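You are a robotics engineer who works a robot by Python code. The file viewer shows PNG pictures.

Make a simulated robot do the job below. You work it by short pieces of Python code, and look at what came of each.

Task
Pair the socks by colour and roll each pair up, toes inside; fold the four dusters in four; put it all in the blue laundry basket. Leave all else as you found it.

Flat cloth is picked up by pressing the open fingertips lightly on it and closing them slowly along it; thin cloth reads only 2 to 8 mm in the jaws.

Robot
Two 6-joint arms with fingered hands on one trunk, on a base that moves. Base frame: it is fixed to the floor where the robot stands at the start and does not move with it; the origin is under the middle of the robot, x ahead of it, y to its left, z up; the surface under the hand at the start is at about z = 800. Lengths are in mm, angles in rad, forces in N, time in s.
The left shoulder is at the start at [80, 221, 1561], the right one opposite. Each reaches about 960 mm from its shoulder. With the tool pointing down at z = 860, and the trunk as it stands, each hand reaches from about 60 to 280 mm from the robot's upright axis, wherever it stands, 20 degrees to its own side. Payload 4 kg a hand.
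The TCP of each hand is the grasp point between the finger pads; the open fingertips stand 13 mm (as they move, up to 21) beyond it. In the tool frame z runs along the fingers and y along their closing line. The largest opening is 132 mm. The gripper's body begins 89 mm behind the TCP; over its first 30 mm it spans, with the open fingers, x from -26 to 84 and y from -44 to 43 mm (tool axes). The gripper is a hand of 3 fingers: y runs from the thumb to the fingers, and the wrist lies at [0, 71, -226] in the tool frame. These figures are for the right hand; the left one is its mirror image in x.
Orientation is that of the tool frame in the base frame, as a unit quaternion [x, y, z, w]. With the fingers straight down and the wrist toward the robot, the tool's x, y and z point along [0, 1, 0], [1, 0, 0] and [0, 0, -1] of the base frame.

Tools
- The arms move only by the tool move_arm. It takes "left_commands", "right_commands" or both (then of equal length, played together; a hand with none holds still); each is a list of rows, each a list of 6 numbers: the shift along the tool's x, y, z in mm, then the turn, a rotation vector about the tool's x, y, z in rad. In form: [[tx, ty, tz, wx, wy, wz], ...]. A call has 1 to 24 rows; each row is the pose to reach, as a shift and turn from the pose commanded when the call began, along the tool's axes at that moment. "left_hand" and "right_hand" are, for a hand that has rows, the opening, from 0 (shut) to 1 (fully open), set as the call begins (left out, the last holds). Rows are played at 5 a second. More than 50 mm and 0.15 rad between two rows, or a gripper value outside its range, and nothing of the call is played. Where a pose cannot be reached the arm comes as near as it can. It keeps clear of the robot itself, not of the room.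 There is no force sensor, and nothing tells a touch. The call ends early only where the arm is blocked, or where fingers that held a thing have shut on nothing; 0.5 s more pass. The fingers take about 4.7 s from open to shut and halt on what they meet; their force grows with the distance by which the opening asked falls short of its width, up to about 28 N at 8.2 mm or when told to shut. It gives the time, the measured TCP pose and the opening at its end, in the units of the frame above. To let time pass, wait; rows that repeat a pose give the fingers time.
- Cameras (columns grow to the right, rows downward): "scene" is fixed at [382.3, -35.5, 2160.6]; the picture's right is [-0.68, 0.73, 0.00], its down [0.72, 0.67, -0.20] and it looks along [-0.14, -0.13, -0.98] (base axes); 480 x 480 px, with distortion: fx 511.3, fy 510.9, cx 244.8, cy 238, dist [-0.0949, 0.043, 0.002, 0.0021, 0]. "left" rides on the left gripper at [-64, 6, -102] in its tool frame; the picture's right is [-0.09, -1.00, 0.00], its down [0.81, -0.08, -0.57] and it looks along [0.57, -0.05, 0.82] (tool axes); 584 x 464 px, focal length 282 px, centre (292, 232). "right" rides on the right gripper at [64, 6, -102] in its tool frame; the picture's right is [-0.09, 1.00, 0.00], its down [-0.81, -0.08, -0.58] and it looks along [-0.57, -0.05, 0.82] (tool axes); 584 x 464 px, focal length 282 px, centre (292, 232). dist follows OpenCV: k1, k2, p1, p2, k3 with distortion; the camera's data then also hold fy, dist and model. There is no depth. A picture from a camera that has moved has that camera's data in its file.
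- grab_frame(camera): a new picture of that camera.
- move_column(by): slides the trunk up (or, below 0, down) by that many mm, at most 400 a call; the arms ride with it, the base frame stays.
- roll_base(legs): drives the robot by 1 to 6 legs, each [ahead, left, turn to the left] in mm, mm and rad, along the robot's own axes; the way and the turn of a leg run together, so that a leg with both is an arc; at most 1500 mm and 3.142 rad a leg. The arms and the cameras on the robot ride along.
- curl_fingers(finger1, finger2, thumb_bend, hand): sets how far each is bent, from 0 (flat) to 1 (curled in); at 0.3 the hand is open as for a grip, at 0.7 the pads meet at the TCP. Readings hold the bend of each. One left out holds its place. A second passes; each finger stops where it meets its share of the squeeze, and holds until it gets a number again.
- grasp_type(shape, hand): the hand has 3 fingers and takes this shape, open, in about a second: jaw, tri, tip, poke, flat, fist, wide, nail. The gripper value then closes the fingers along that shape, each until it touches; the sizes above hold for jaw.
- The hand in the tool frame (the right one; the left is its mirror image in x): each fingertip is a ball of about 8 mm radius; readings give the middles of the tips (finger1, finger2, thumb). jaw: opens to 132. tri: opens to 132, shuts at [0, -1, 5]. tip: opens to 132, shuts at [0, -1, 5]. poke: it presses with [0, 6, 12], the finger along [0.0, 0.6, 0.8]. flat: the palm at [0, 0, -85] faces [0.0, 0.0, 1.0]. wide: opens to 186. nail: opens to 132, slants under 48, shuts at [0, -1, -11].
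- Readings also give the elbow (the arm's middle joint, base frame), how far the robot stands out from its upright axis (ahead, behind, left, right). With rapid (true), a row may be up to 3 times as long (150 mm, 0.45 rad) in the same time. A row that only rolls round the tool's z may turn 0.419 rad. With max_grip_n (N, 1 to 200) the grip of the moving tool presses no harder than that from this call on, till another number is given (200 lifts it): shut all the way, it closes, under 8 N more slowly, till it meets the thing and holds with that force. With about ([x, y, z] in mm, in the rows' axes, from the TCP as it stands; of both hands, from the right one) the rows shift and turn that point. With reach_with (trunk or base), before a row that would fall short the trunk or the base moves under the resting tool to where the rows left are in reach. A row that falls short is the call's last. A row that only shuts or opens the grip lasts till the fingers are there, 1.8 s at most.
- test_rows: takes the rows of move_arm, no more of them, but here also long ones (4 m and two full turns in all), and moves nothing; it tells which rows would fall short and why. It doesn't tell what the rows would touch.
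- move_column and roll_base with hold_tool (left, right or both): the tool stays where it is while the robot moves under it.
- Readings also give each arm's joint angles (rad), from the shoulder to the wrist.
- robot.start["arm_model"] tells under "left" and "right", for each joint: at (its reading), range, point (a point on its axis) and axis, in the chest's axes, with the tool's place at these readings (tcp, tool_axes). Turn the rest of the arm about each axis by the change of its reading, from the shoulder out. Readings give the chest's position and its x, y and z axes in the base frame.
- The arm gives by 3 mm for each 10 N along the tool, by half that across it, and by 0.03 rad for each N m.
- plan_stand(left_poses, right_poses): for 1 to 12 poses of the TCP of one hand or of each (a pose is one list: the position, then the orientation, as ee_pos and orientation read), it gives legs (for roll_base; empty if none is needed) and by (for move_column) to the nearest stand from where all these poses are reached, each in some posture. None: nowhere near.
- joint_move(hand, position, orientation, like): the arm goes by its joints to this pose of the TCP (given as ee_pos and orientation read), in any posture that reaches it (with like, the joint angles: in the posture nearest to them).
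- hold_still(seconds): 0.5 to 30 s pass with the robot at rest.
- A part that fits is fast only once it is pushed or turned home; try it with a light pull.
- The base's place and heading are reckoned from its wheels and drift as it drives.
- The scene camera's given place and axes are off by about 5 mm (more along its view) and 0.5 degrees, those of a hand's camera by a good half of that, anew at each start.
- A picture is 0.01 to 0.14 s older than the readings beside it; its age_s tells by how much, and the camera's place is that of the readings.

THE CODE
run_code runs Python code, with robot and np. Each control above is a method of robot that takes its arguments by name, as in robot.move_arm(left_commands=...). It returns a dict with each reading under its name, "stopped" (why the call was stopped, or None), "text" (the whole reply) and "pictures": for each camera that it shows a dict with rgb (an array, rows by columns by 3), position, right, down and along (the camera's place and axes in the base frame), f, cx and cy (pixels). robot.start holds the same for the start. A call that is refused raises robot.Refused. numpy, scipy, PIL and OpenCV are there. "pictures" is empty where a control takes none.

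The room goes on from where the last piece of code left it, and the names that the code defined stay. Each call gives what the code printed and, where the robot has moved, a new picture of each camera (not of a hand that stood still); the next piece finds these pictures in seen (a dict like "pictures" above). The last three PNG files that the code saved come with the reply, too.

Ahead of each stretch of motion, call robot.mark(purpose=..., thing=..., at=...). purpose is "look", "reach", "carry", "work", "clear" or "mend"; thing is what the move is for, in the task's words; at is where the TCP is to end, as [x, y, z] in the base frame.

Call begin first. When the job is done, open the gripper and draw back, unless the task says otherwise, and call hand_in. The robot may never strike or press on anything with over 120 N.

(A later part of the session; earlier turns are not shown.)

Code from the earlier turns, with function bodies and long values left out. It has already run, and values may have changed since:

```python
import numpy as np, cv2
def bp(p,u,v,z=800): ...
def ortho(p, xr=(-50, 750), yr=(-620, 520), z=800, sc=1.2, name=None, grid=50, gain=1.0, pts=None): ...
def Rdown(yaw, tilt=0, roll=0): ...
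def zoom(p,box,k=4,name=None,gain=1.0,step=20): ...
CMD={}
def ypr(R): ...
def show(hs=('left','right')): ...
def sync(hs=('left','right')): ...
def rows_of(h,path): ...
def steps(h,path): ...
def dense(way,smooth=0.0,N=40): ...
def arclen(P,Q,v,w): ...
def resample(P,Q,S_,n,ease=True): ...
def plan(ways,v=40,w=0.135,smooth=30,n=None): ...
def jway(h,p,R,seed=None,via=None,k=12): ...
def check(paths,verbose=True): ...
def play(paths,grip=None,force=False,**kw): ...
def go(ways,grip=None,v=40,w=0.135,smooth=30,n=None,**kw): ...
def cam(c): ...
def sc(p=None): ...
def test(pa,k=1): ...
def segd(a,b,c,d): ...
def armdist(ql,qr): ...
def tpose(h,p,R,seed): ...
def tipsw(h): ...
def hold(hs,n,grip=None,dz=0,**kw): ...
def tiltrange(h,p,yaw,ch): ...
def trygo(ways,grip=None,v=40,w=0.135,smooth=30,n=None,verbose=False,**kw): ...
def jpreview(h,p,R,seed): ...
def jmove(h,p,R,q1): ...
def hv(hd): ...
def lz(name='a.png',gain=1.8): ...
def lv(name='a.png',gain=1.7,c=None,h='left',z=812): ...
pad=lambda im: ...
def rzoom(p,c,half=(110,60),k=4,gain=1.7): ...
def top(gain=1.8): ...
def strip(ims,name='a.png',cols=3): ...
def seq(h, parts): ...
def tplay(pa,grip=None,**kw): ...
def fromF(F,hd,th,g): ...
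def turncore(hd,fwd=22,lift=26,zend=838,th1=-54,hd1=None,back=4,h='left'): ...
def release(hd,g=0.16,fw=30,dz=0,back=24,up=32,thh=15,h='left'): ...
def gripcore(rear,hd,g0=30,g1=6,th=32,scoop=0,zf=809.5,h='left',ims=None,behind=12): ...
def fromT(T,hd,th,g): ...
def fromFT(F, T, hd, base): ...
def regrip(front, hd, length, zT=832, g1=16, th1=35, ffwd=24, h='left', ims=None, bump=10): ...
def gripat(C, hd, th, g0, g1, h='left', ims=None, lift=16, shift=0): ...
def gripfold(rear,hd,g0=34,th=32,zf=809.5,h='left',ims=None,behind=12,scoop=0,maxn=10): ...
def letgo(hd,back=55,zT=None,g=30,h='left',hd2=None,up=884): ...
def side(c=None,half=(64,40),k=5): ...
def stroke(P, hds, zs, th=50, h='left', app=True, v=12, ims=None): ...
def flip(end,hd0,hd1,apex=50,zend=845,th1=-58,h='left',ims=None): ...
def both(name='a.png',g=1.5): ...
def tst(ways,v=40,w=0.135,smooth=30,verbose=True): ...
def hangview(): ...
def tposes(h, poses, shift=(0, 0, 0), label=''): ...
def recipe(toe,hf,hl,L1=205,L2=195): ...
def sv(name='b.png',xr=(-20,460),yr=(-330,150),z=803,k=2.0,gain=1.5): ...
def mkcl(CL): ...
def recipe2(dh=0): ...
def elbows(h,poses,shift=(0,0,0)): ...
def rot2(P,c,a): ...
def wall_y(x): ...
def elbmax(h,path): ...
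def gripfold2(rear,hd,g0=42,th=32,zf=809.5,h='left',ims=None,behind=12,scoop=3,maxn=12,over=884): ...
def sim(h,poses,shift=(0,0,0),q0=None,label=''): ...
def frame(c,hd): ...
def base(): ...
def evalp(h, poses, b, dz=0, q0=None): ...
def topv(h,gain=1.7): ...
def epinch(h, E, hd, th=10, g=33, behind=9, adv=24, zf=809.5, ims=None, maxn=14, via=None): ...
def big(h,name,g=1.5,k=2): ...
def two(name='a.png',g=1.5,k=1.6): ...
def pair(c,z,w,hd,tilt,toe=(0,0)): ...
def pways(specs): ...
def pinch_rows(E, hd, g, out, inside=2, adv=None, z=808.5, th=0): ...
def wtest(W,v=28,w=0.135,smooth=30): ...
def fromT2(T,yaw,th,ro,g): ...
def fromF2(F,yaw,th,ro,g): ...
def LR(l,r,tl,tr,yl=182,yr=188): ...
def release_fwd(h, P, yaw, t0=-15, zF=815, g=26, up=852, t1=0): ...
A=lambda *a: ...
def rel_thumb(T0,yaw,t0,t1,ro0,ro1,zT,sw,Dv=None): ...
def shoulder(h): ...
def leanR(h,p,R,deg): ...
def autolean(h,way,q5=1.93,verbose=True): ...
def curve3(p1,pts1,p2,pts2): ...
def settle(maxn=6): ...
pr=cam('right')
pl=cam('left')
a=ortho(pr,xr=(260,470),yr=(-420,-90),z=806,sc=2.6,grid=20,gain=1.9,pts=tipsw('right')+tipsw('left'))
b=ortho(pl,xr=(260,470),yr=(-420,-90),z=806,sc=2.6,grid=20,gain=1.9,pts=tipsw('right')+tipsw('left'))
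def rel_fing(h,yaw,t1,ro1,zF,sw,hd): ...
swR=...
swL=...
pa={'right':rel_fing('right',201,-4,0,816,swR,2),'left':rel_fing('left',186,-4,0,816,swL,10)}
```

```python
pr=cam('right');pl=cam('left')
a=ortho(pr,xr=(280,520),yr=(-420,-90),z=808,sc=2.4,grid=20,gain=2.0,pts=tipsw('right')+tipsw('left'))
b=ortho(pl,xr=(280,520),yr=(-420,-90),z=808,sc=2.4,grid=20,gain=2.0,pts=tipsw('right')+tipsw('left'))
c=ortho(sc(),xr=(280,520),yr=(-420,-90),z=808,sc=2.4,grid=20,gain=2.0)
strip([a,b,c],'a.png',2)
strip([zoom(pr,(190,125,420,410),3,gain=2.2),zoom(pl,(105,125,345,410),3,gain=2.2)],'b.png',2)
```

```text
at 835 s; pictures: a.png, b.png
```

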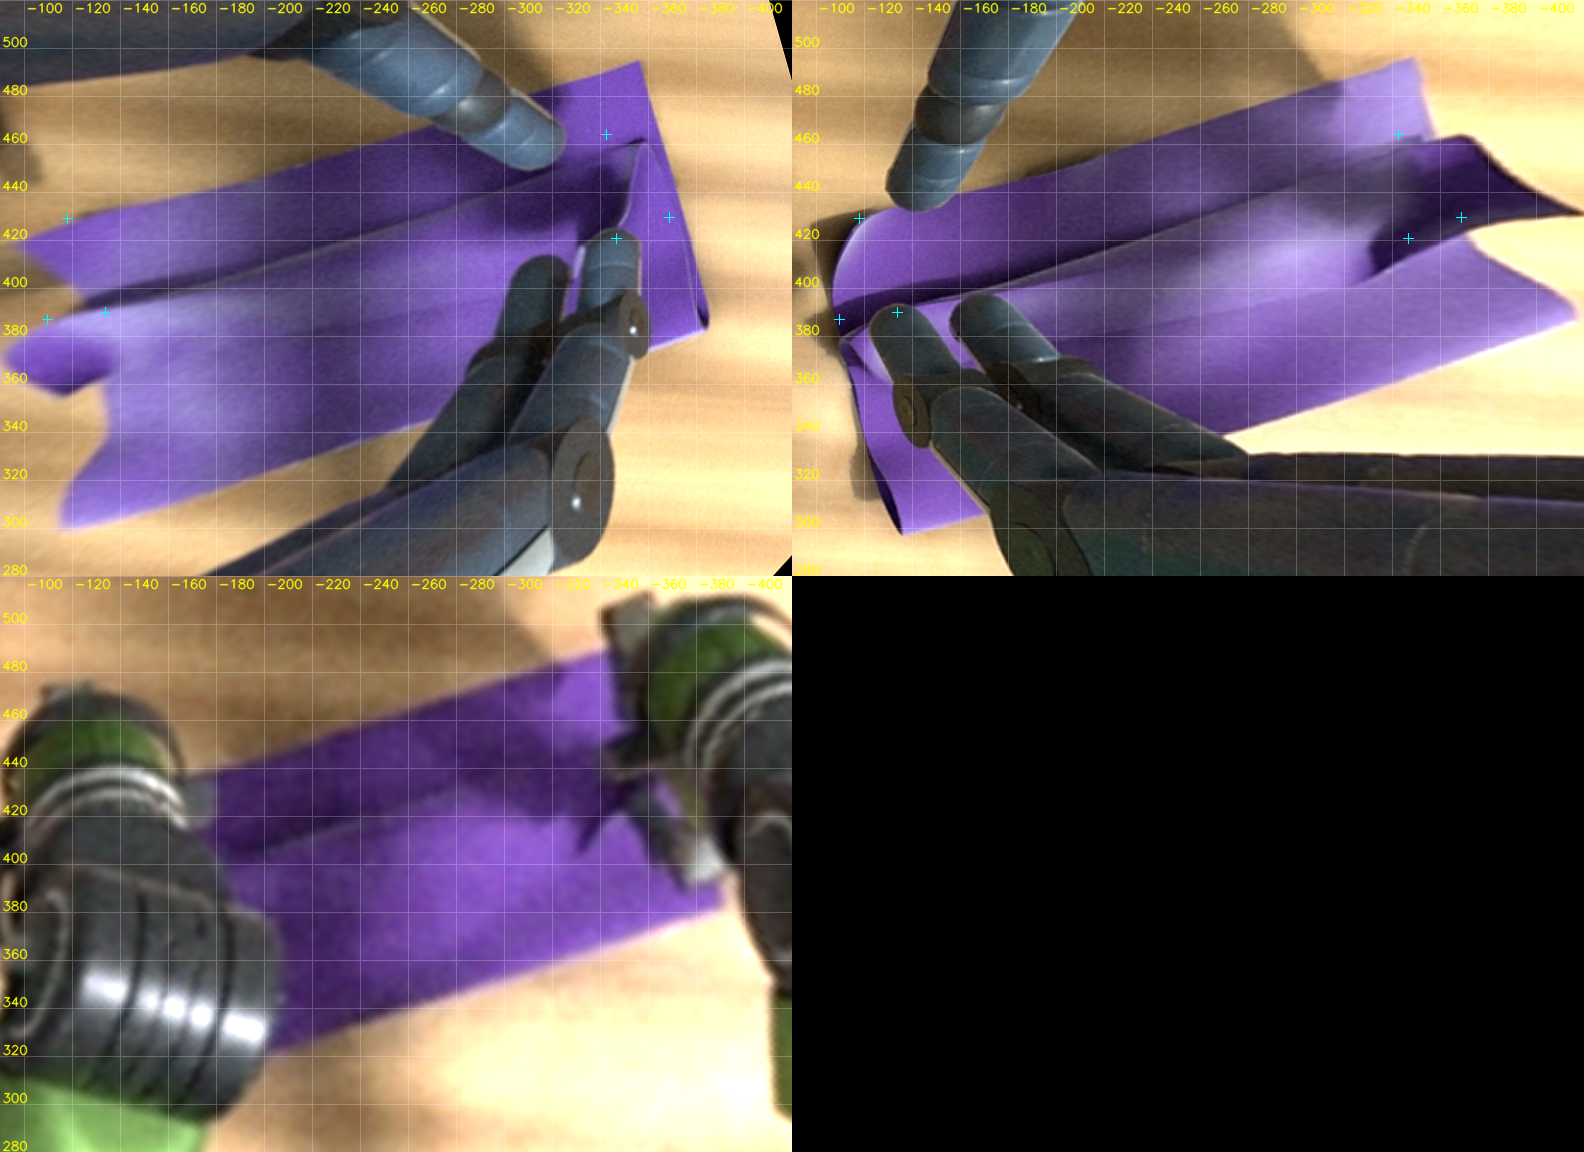

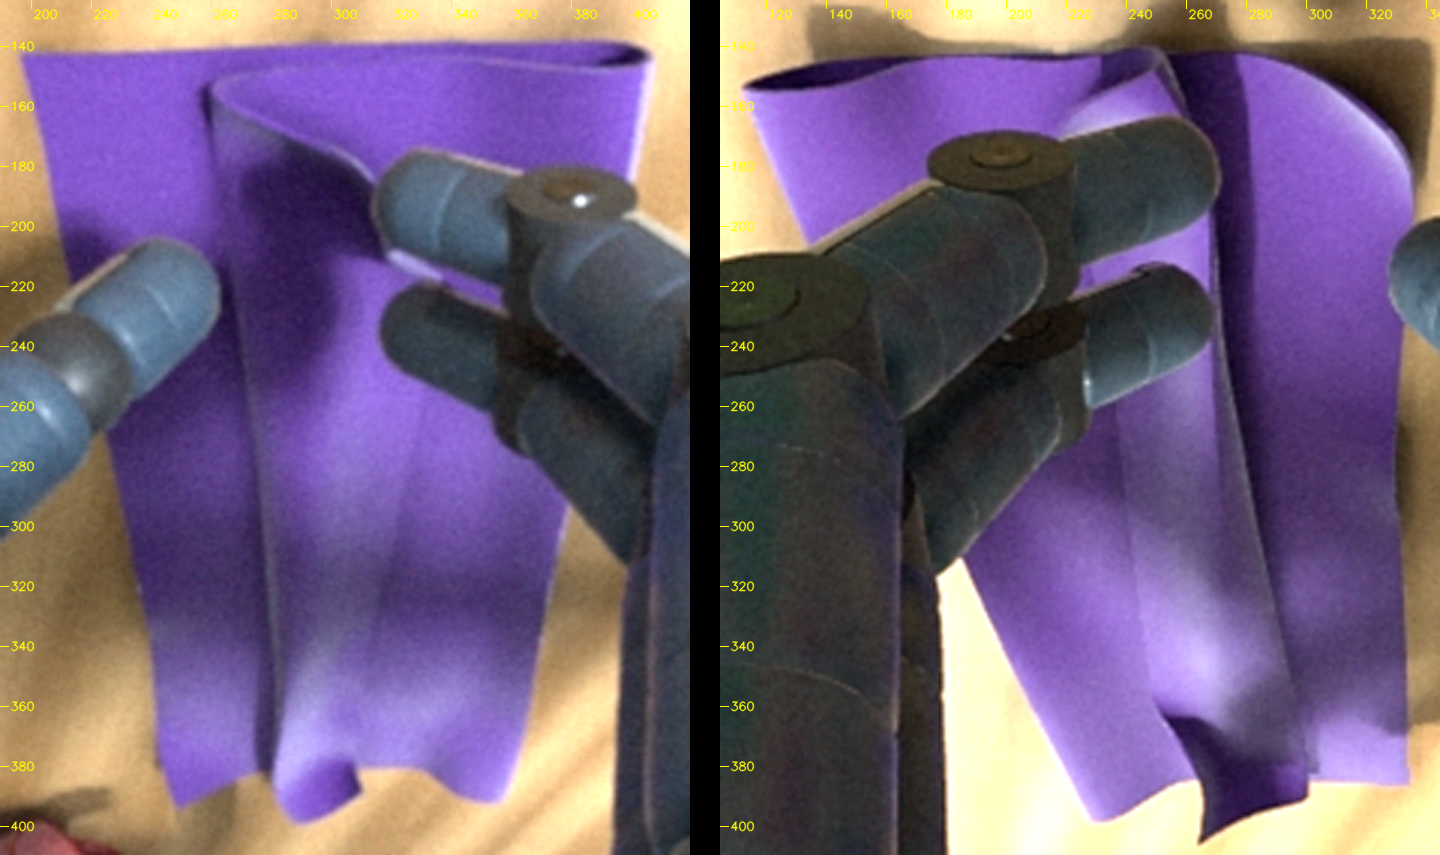

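```python
U=hv(19);Sv=hv(-71);B0=A(298,-137,0)
def cw(s,u,z): p=B0+s*Sv+u*U; p[2]=z; return p
T=cw(205,100,807.9);print(T,cw(205,26,810))
def poseTF(T,zF,yaw,g,ro=0,tz=(4.0,4.8)):
    d=g+17;th=np.degrees(np.arcsin((T[2]-zF-(tz[1]-tz[0]))/d))
    R=Rdown(yaw,th,ro);return np.array(T,float)-R@A(0,-g/2-9,tz[0]),R
P,R=poseTF(T,810.3,199,57);print(P,ypr(R))
robot.mark(purpose='reach',thing='purple duster: right end of the fold',at=P.tolist())
pa=plan({'right':[(P+A(3,-8,42),R),(P+A(0,0,26),R),(P+A(0,0,10),R)]},v=12,smooth=14,n=7)
tplay(pa,{'right':57/132})
show(['right'])
print(np.round(tipsw('right'),1))
lv('a.png',h='right',z=806)
```

```text
[ 459.29332922 -298.27449255  807.9       ] [ 389.32495463 -322.36653598  810.        ]
[ 424.03309917 -310.41556341  813.51787992] [-161.    -2.5    0. ]
t 836.4 stopped None chest [-175.7, -189.1, 1411.4]
right [ 423.6 -311.   823.8] [-161.1   -2.5   -0. ] cmd [ 424.  -310.4  823.5] gap 56.5 q [-0.18, 0.24, 1.43, 0.11, -1.03, 2.96] tips [[12.1, 35.7, 5.4], [-11.8, 36.8, 4.7], [-0.5, -36.8, 4.0]]
[[ 393.5 -334.1  820. ]
 [ 384.8 -311.8  820.7]
 [ 458.1 -298.7  818.2]]
at 836 s; pictures: scene, right, a.png
```

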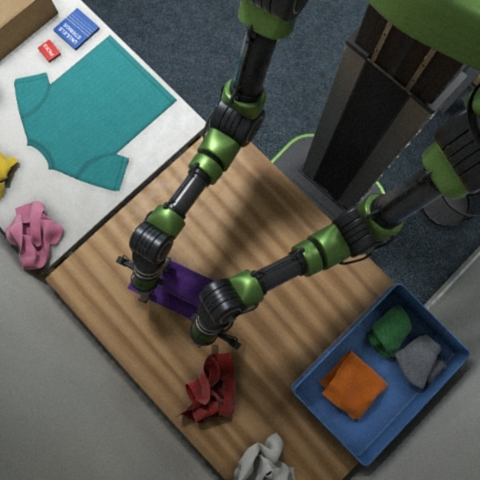

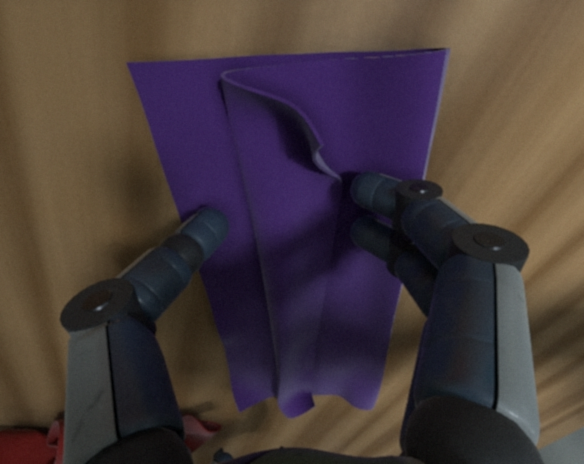

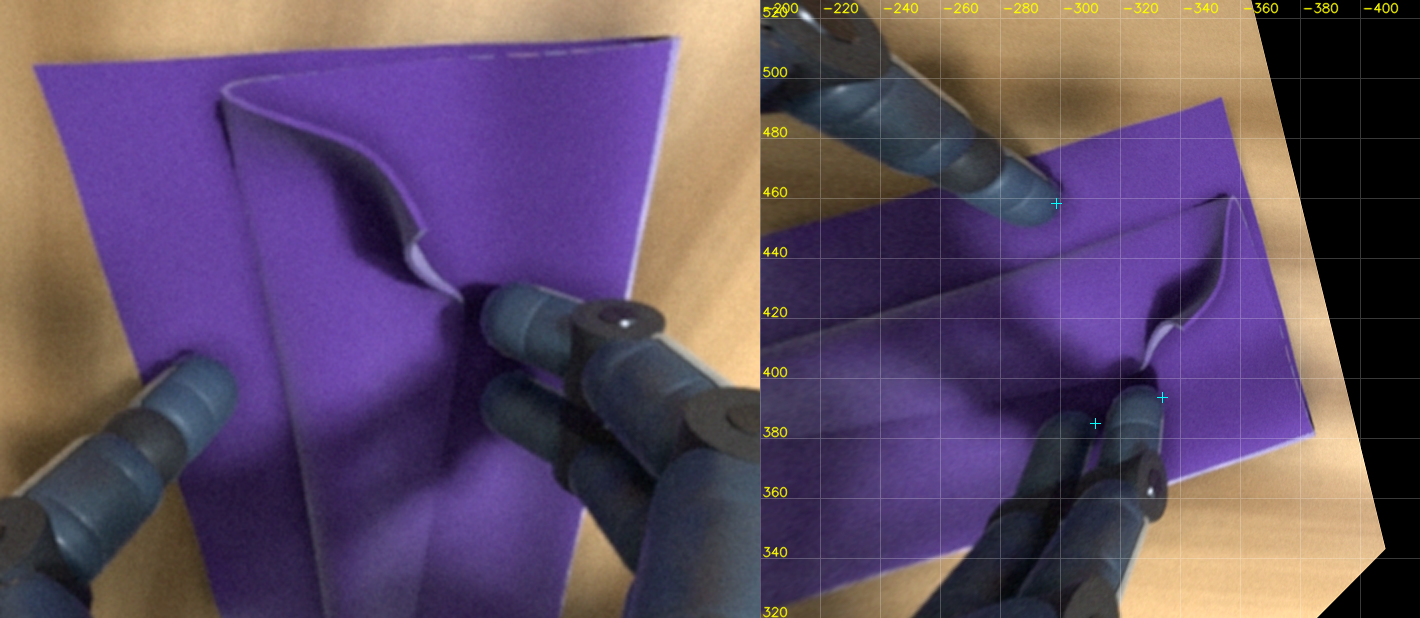

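```python
robot.mark(purpose='work',thing='purple duster: draw the top layer back at the right end',at=poseTF(T,810.3,199,80)[0].tolist())
P,R=poseTF(T,810.2,199,57)
tplay({'right':[(P+A(0,0,3),R),(P,R)]})
rows=[poseTF(T,810.2,199,g) for g in (61,66.5,72,77.5,80)]
P2,R2=rows[-1]
tplay({'right':rows},{'right':80/132})
print(np.round(tipsw('right'),1))
tplay({'right':[(P2+A(0,0,10),R2),(P2+A(-2,5,26),R2)]})
show(['right'])
pr=cam('right');pl=cam('left')
a=ortho(pr,xr=(280,520),yr=(-420,-90),z=806,sc=2.4,grid=20,gain=2.0,pts=tipsw('right')+tipsw('left'))
b=ortho(pl,xr=(280,520),yr=(-420,-90),z=806,sc=2.4,grid=20,gain=2.0,pts=tipsw('right')+tipsw('left'))
strip([a,b],'a.png',2)
```

```text
[[ 389.7 -335.5  812.3]
 [ 382.3 -313.   811.1]
 [ 444.  -304.9  812.6]]
t 840.3 stopped None chest [-175.8, -189.1, 1411.2]
right [ 410.6 -310.3  839.6] [-161.   -2.   -0.] cmd [ 411.1 -309.2  839.5] gap 78.2 q [-0.18, 0.2, 1.53, 0.11, -1.07, 2.96] tips [[11.3, 45.5, 5.1], [-11.3, 46.9, 6.0], [0.0, -48.2, 4.4]]
at 840 s; pictures: scene, right, a.png
```

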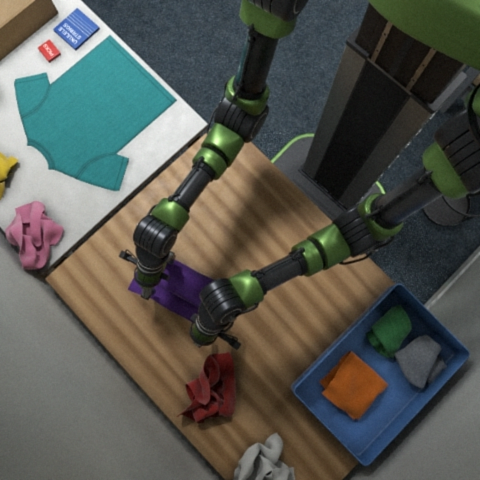

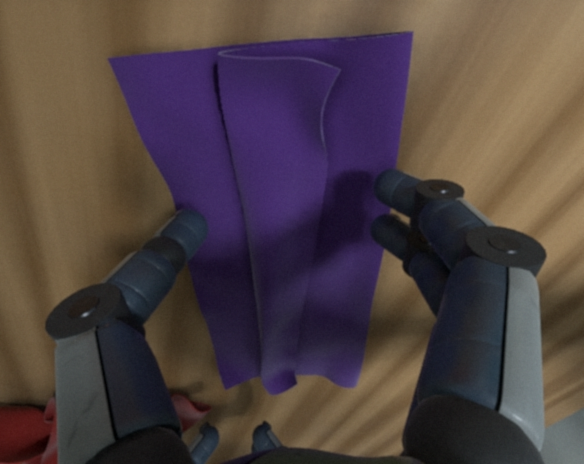

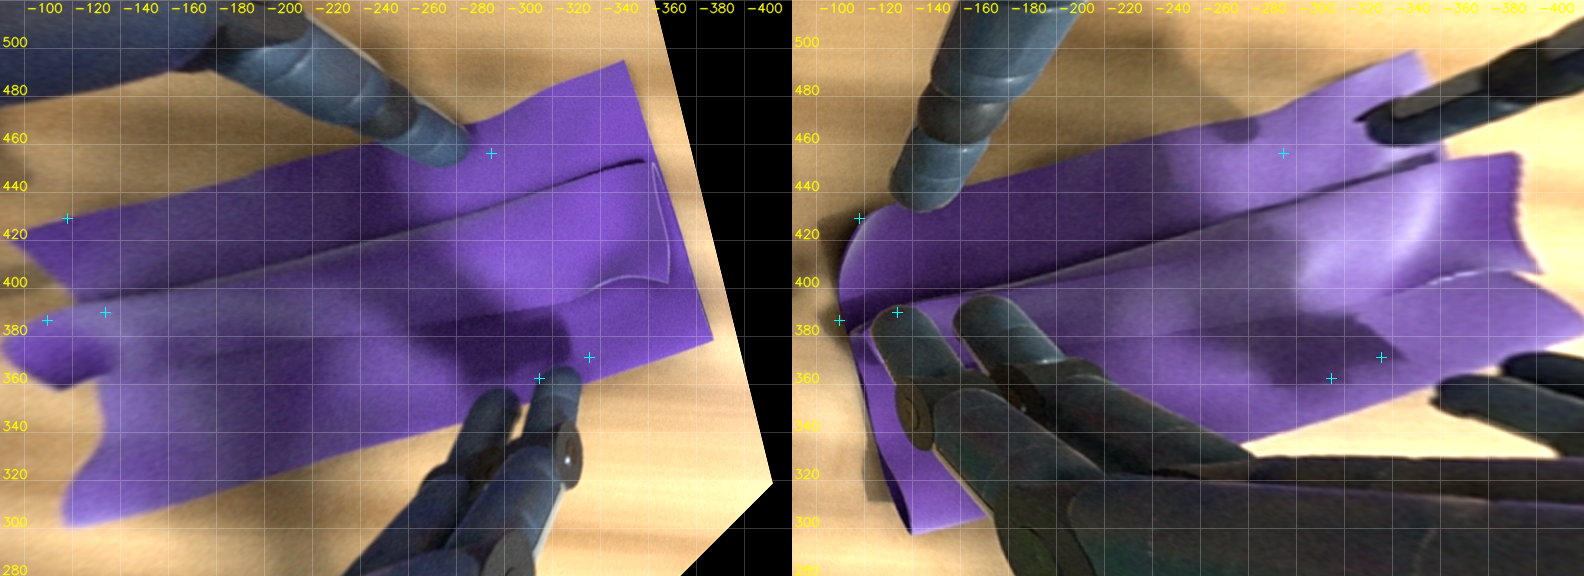

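```python
B0=A(298,-137,0);Sv=(A(379,-387,0)-B0);Sv/=np.linalg.norm(Sv);U=A(-Sv[1],Sv[0],0);print(U)
def poseFT(F,zT,yaw,g,ro=0,tz=(4.2,5.0)):
    d=g+17;th=np.degrees(np.arcsin(np.clip((zT-F[2]-(tz[1]-tz[0]))/d,-.5,.5)))
    R=Rdown(yaw,th,ro);return np.array(F,float)-R@A(0,g/2+8,tz[1]),R
FR=cw(222,9,812);FL=cw(62,27,812)
PR,RR=poseFT(FR,813.4,199,3);PL,RL=poseFT(FL,813.4,198,3)
print(PR,ypr(RR),PL,ypr(RL))
robot.mark(purpose='reach',thing='purple duster: behind the turned-back hem',at=PR.tolist())
pa=plan({'right':[(PR+A(8,6,26),RR),(PR+A(0,0,20),RR),(PR+A(0,0,6),RR)],'left':[(PL+A(14,10,40),RL),(PL+A(0,0,26),RL),(PL+A(0,0,6),RL)]},v=12,smooth=14,n=14)
tplay(pa,{'right':3/132,'left':3/132})
show();print(np.round(tipsw('right'),1),np.round(tipsw('left'),1))
strip([topv('left',2.0),topv('right',2.0)],'a.png',2)
```

```text
[0.95131332 0.30822552 0.        ]
[ 383.82443999 -342.37485713  817.28274949] [-161.     1.7    0. ] [ 351.68375333 -184.77134933  817.28274949] [-162.     1.7    0. ]
t 843.5 stopped None chest [-176.4, -189.5, 1411.4]
left [ 352.3 -186.3  823.2] [-162.2    1.8   -0.3] cmd [ 351.7 -184.8  823.3] gap 2.2 q [-0.57, 0.17, 1.5, -0.58, -1.23, -2.19] tips [[-12.4, 8.5, 6.3], [11.7, 8.7, 4.8], [0.5, -10.6, 3.7]]
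right [ 383.5 -342.9  823.5] [-161.     1.6    0. ] cmd [ 383.8 -342.4  823.3] gap 2.8 q [-0.11, 0.08, 1.62, 0.18, -1.0, 2.87] tips [[11.9, 10.3, 6.3], [-12.0, 10.2, 6.5], [-0.4, -11.3, 4.0]]
[[ 377.8 -357.4  816.9]
 [ 370.1 -334.8  816.7]
 [ 394.2 -338.8  819.8]] [[ 340.6 -177.   816.7]
 [ 347.7 -200.   818.1]
 [ 362.6 -183.5  819.8]]
at 844 s; pictures: scene, right, left, a.png
```

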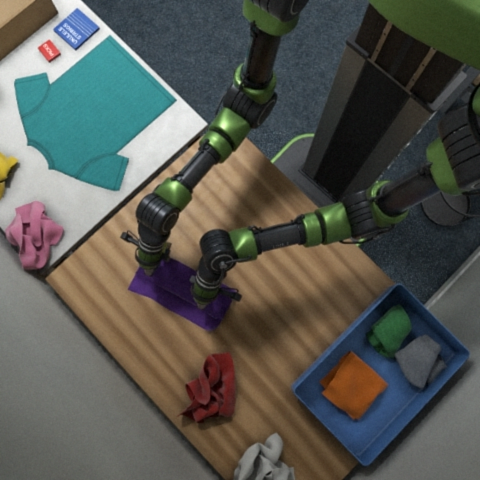

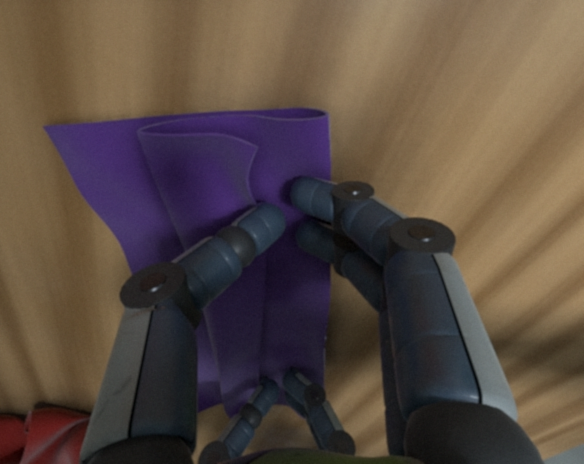

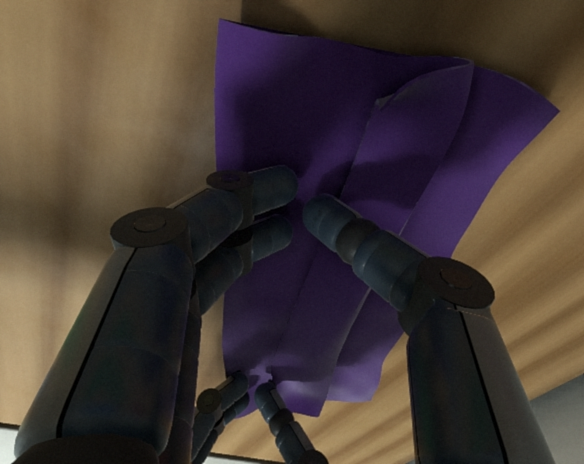

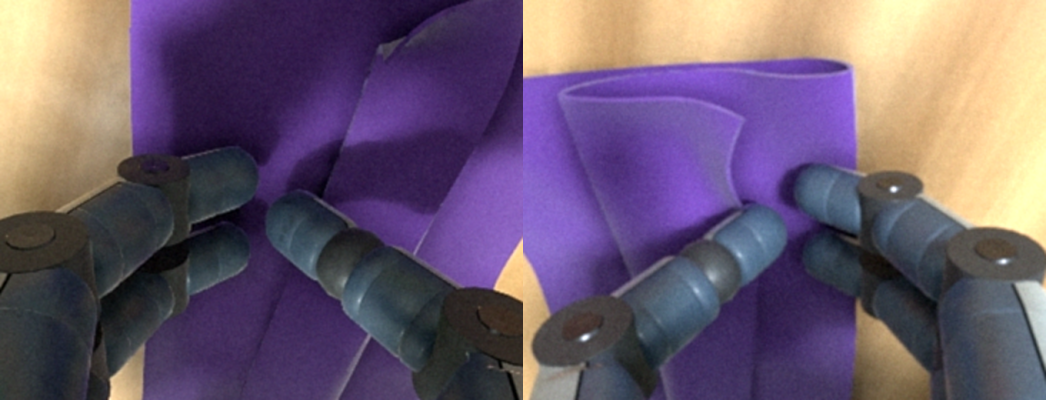

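```python
FR=cw(222,9,811.8);FL=cw(62,27,811.8)
robot.mark(purpose='work',thing='purple duster: turn the hem out',at=poseFT(FR,814,199,86)[0].tolist())
tz=(4.0,5.8)
tplay({'right':[poseFT(FR,813.4,199,3,tz=tz)],'left':[poseFT(FL,813.4,198,3,tz=tz)]})
print(np.round(tipsw('right'),1),np.round(tipsw('left'),1))
gs=[3+5.6*(i+1) for i in range(15)]
tz=(4.2,5.2)
pa={'right':[poseFT(FR,813.4+max(0,g-50)*0.04,199,min(g,86),tz=tz) for g in gs],'left':[poseFT(FL,813.4+max(0,g-35)*0.05,198,min(g,72),tz=tz) for g in gs]}
tplay(pa,{'right':86/132,'left':72/132})
show();print(np.round(tipsw('right'),1),np.round(tipsw('left'),1))
two('a.png',g=1.9)
```

```text
[[ 377.9 -358.2  811.9]
 [ 370.9 -335.6  812.9]
 [ 394.3 -339.6  814. ]] [[ 341.  -177.8  811.7]
 [ 348.4 -200.8  813.3]
 [ 363.2 -184.1  814.2]]
t 847.9 stopped None chest [-175.9, -189.4, 1411.4]
left [ 385.  -175.7  818.5] [-161.8    2.    -0.3] cmd [ 384.4 -174.1  818.6] gap 73.0 q [-0.52, 0.24, 1.41, -0.58, -1.17, -2.2] tips [[-11.8, 44.0, 5.7], [12.0, 44.3, 5.7], [-0.7, -44.8, 4.1]]
right [ 422.9 -329.9  818.4] [-1.609e+02  9.000e-01  1.000e-01] cmd [ 423.1 -328.9  818. ] gap 85.5 q [-0.13, 0.2, 1.47, 0.16, -0.96, 2.89] tips [[12.2, 51.0, 4.2], [-12.4, 51.1, 3.9], [-0.5, -51.3, 4.7]]
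[[ 378.8 -358.1  813.4]
 [ 370.6 -334.9  813.7]
 [ 471.3 -312.6  814.5]] [[ 339.7 -178.2  811.3]
 [ 346.9 -200.8  811.2]
 [ 427.4 -161.   816. ]]
at 848 s; pictures: scene, right, left, a.png
```

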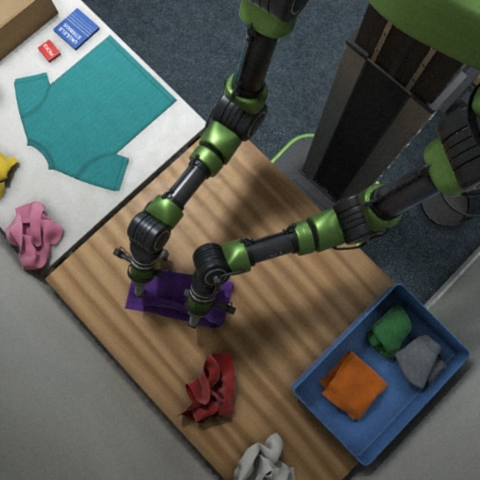

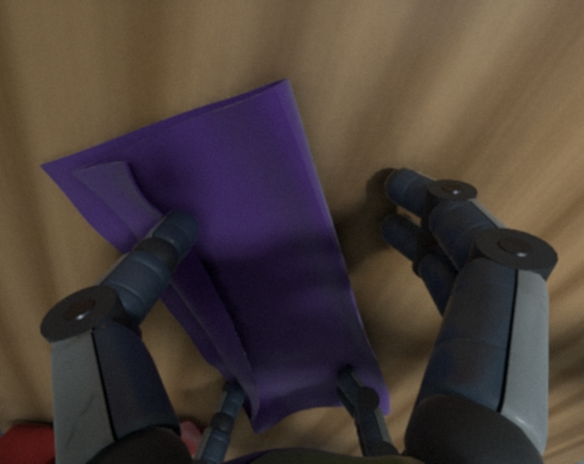

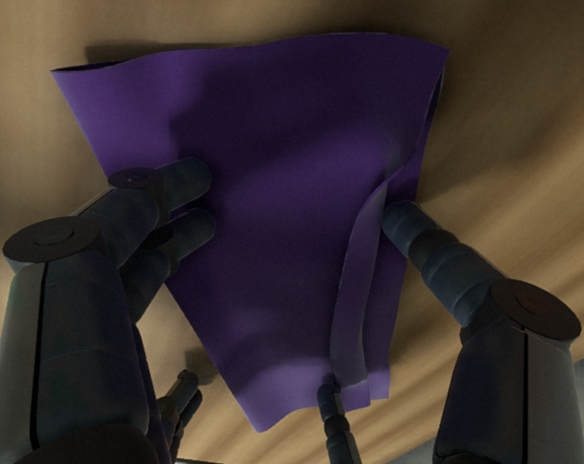

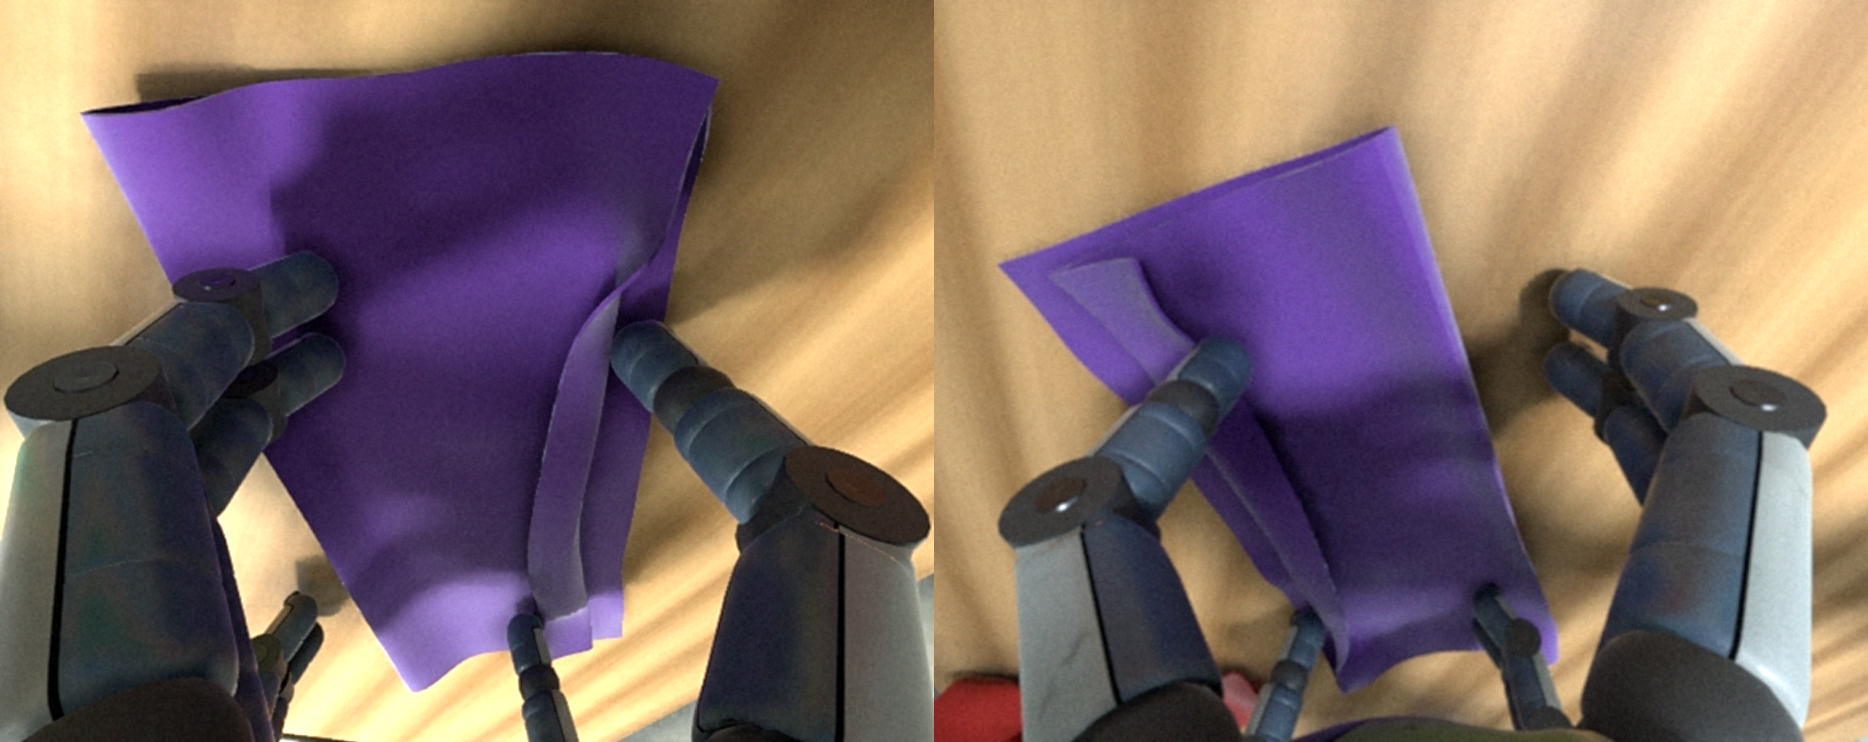

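```python
pr=cam('right');pl=cam('left')
print([np.round(bp(pl,u,v,z)) for u,v,z in [(52,70,812),(448,48,808),(388,398,802)]])
print([np.round(bp(pr,u,v,z)) for u,v,z in [(289,80,808),(42,165,802),(74,172,808),(124,162,812),(165,215,812),(215,300,812),(255,400,815)]])
a=ortho(pr,xr=(280,540),yr=(-420,-90),z=806,sc=2.4,grid=20,gain=2.0,pts=tipsw('right')+tipsw('left'))
b=ortho(pl,xr=(280,540),yr=(-420,-90),z=806,sc=2.4,grid=20,gain=2.0,pts=tipsw('right')+tipsw('left'))
strip([a,b],'a.png',2)
```

```text
[array([ 290., -157.,  812.]), array([409., -99., 808.]), array([ 545., -327.,  802.])]
[array([ 436., -381.,  808.]), array([ 535., -321.,  802.]), array([ 518., -325.,  808.]), array([ 494., -337.,  812.]), array([ 478., -315.,  812.]), array([ 451., -263.,  812.]), array([ 410., -157.,  815.])]
at 848 s; pictures: a.png
```

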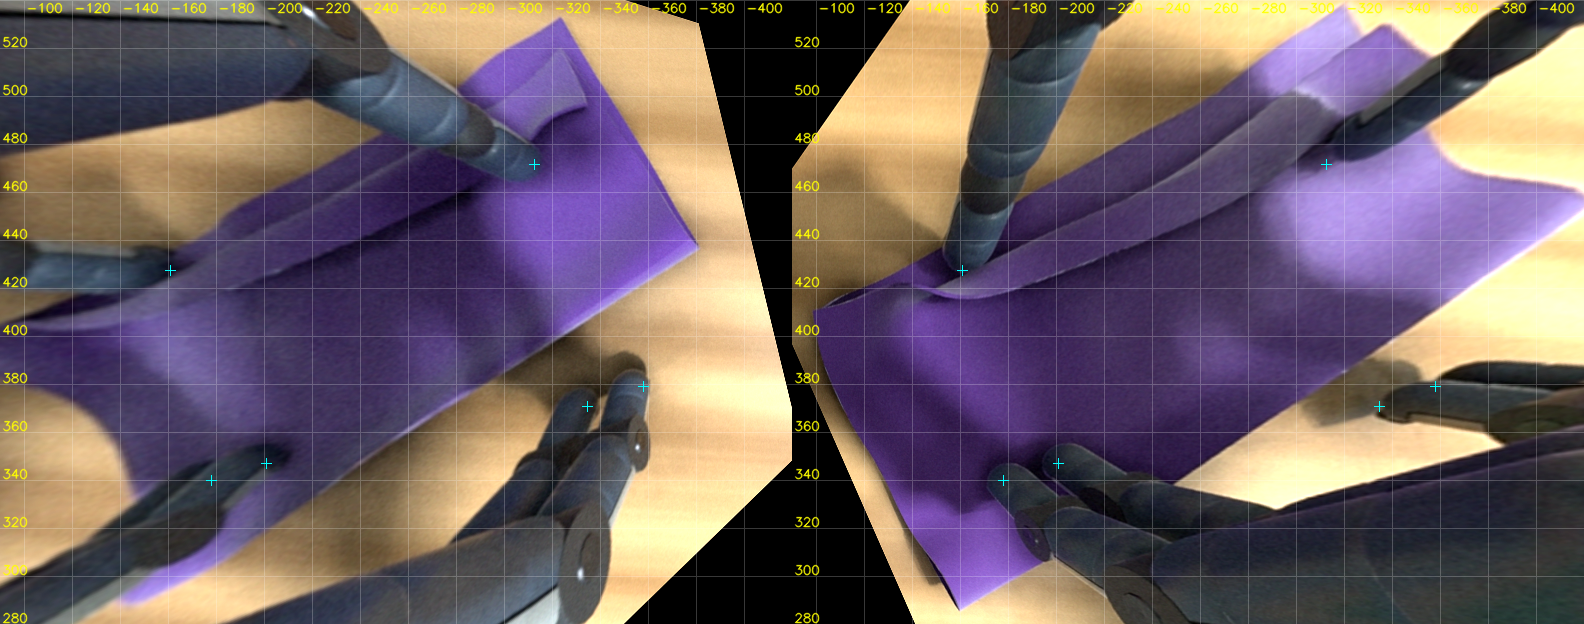

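```python
B0=A(290,-157,0);Sv=(A(436,-381,0)-B0);Sv/=np.linalg.norm(Sv);U=A(-Sv[1],Sv[0],0);print(U)
FR=cw(226,34,811);FL=cw(120,40,811.2)
tz=(4.2,5.0)
PR,RR=poseFT(FR,812.6,213,12,tz=tz);PL,RL=poseFT(FL,812.6,213,12,tz=tz)
robot.mark(purpose='reach',thing='purple duster: behind the rest of the hem',at=PR.tolist())
pr0,Rr0=CMD['right'];pl0,Rl0=CMD['left']
pa=plan({'right':[(pr0+A(0,0,12),Rr0),(PR+A(-6,-2,20),RR),(PR+A(0,0,14),RR),(PR+A(0,0,5),RR)],'left':[(pl0+A(0,0,18),Rl0),(PL+A(0,6,26),RL),(PL+A(0,0,18),RL),(PL+A(0,0,5),RL)]},v=12,smooth=8,n=13)
up={h:[(CMD[h][0]+A(0,0,12),CMD[h][1])] for h in pa}
tplay(up)
pa=plan({'right':[(PR+A(-6,-2,20),RR),(PR+A(0,0,14),RR),(PR+A(0,0,5),RR)],'left':[(PL+A(0,12,26),RL),(PL+A(0,0,18),RL),(PL+A(0,0,5),RL)]},v=12,smooth=8,n=13)
tplay(pa,{'right':12/132,'left':12/132})
show();print(np.round(tipsw('right'),1),np.round(tipsw('left'),1))
strip([topv('left',2.0),topv('right',2.0)],'a.png',2)
```

```text
[0.83775937 0.54603959 0.        ]
t 851.9 stopped None chest [-175.5, -189.8, 1411.4]
left [ 401.6 -229.8  821.4] [-147.     1.4   -0.3] cmd [ 400.7 -228.1  821.5] gap 12.2 q [-0.6, 0.42, 1.16, -0.69, -1.32, -1.87] tips [[-12.0, 12.9, 4.7], [11.9, 13.5, 5.4], [0.1, -15.6, 3.8]]
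right [ 453.1 -321.4  821.5] [-147.     1.7   -0.3] cmd [ 453.5 -320.2  821.4] gap 12.8 q [-0.1, 0.29, 1.34, 0.38, -1.0, 2.56] tips [[11.9, 13.7, 4.6], [-11.7, 12.9, 4.3], [-0.2, -14.7, 3.9]]
[[ 448.2 -338.7  816.4]
 [ 436.  -318.5  816.9]
 [ 465.4 -313.1  818. ]] [[ 384.3 -226.7  816.4]
 [ 396.9 -247.   815.6]
 [ 414.8 -221.3  818. ]]
at 852 s; pictures: scene, right, left, a.png
```

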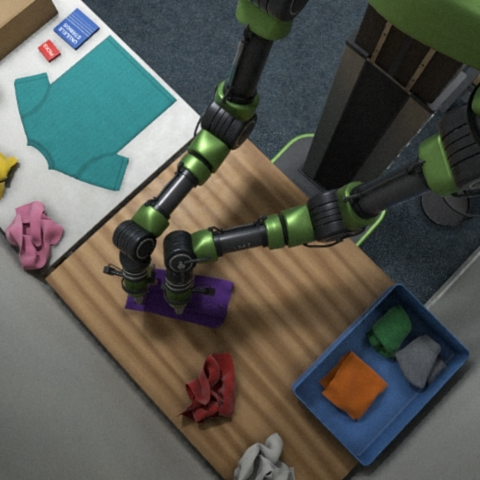

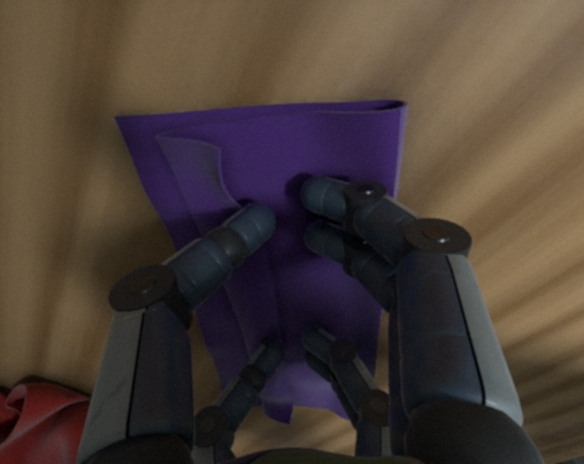

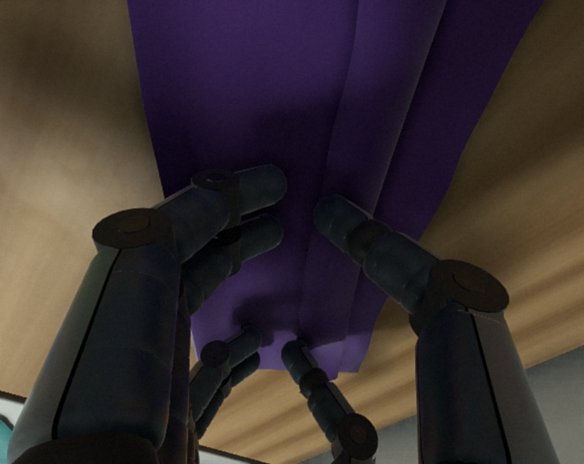

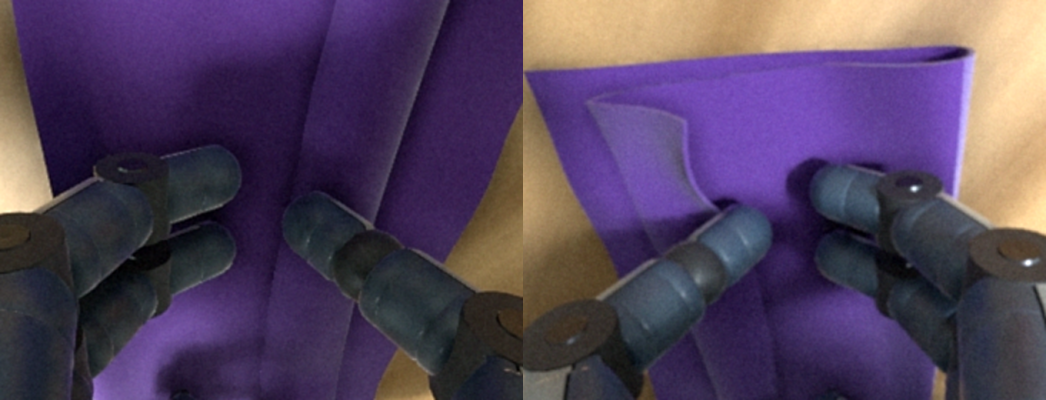

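```python
pr=cam('right');pl=cam('left')
def su(p): d=np.array(p)-B0; return np.round([d@Sv,d@U])
print('hem edge',[su(bp(pl,u,v,807)) for u,v in [(356,5),(335,120),(322,190),(305,290)]])
print('hem fold',[su(bp(pl,u,v,810)) for u,v in [(443,5),(405,130),(352,310)]])
print('far',[su(bp(pl,u,v,802)) for u,v in [(540,5),(465,150),(385,310)]])
print('spine',[su(bp(pl,u,v,808)) for u,v in [(129,5),(150,130),(198,350)]])
print('tips',[su(p) for p in tipsw('left')],[su(p) for p in tipsw('right')])
print('R hem edge',[su(bp(pr,u,v,808)) for u,v in [(220,150),(225,185),(238,205),(272,280),(280,330)]],'fold',su(bp(pr,157,137,808)),'far',su(bp(pr,115,117,802)),'spine',su(bp(pr,407,103,808)))
```

```text
hem edge [array([47., 68.]), array([83., 67.]), array([114.,  67.]), array([180.,  67.])]
hem fold [array([45., 95.]), array([84., 95.]), array([192.,  97.])]
far [array([ 41., 132.]), array([ 92., 128.]), array([200., 123.])]
spine [array([54., -5.]), array([93., -6.]), array([244.,  -2.])]
tips [array([110.,  41.]), array([134.,  40.]), array([122.,  69.])] [array([239.,  33.]), array([215.,  34.]), array([227.,  62.])]
R hem edge [array([256.,  74.]), array([240.,  75.]), array([229.,  72.]), array([179.,  62.]), array([132.,  63.])] fold [263.  98.] far [271. 116.] spine [267.  -1.]
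at 852 s; pictures: none, as the robot has not moved
```

```python
FR=cw(227,33,810.8);FL=cw(120,28,811.0)
tzr=(4.0,4.5);tzl=(4.0,5.2)
robot.mark(purpose='work',thing='purple duster: turn the hem out',at=poseFT(FR,813,213,78)[0].tolist())
PR,RR=poseFT(FR,812.7,213,12,tz=tzr);PL,RL=poseFT(FL,812.7,213,12,tz=tzl)
tplay({'right':[(PR+A(0,0,4),RR),(PR,RR)],'left':[(PL+A(0,0,5),RL),(PL,RL)]})
print(np.round(tipsw('right'),1),np.round(tipsw('left'),1))
gs=[12+5.6*(i+1) for i in range(13)]
pa={'right':[poseFT(FR,812.7,213,min(g,80),tz=tzr) for g in gs],'left':[poseFT(FL,812.7,213,min(g,84),tz=tzl) for g in gs]}
tplay(pa,{'right':80/132,'left':84/132})
show();print(np.round(tipsw('right'),1),np.round(tipsw('left'),1))
two('a.png',g=2.1)
```

```text
[[ 448.  -340.1  811.4]
 [ 435.8 -319.9  811.7]
 [ 465.2 -314.5  813.4]] [[ 374.5 -233.6  811.6]
 [ 387.1 -254.   810.9]
 [ 405.  -228.2  813.2]]
t 855.9 stopped None chest [-175.9, -189.7, 1411.4]
left [ 421.6 -216.8  816.1] [-1.469e+02  2.000e-01 -1.000e-01] cmd [ 420.9 -215.   816.4] gap 55.5 q [-0.56, 0.46, 1.08, -0.66, -1.27, -1.89] tips [[-12.0, 38.2, 5.9], [11.9, 33.5, 4.7], [0.2, -35.1, 3.5]]
right [ 481.  -304.3  816.6] [-1.471e+02  7.000e-01  1.000e-01] cmd [ 481.8 -303.   816. ] gap 80.5 q [-0.13, 0.39, 1.18, 0.35, -0.94, 2.58] tips [[11.9, 47.6, 4.2], [-12.1, 48.0, 5.1], [0.9, -49.6, 4.0]]
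[[ 447.5 -340.1  811.8]
 [ 434.2 -320.2  810.9]
 [ 523.2 -278.1  813.2]] [[ 383.1 -227.6  810.1]
 [ 400.1 -245.1  811.3]
 [ 451.1 -197.8  812.7]]
at 856 s; pictures: scene, right, left, a.png
```

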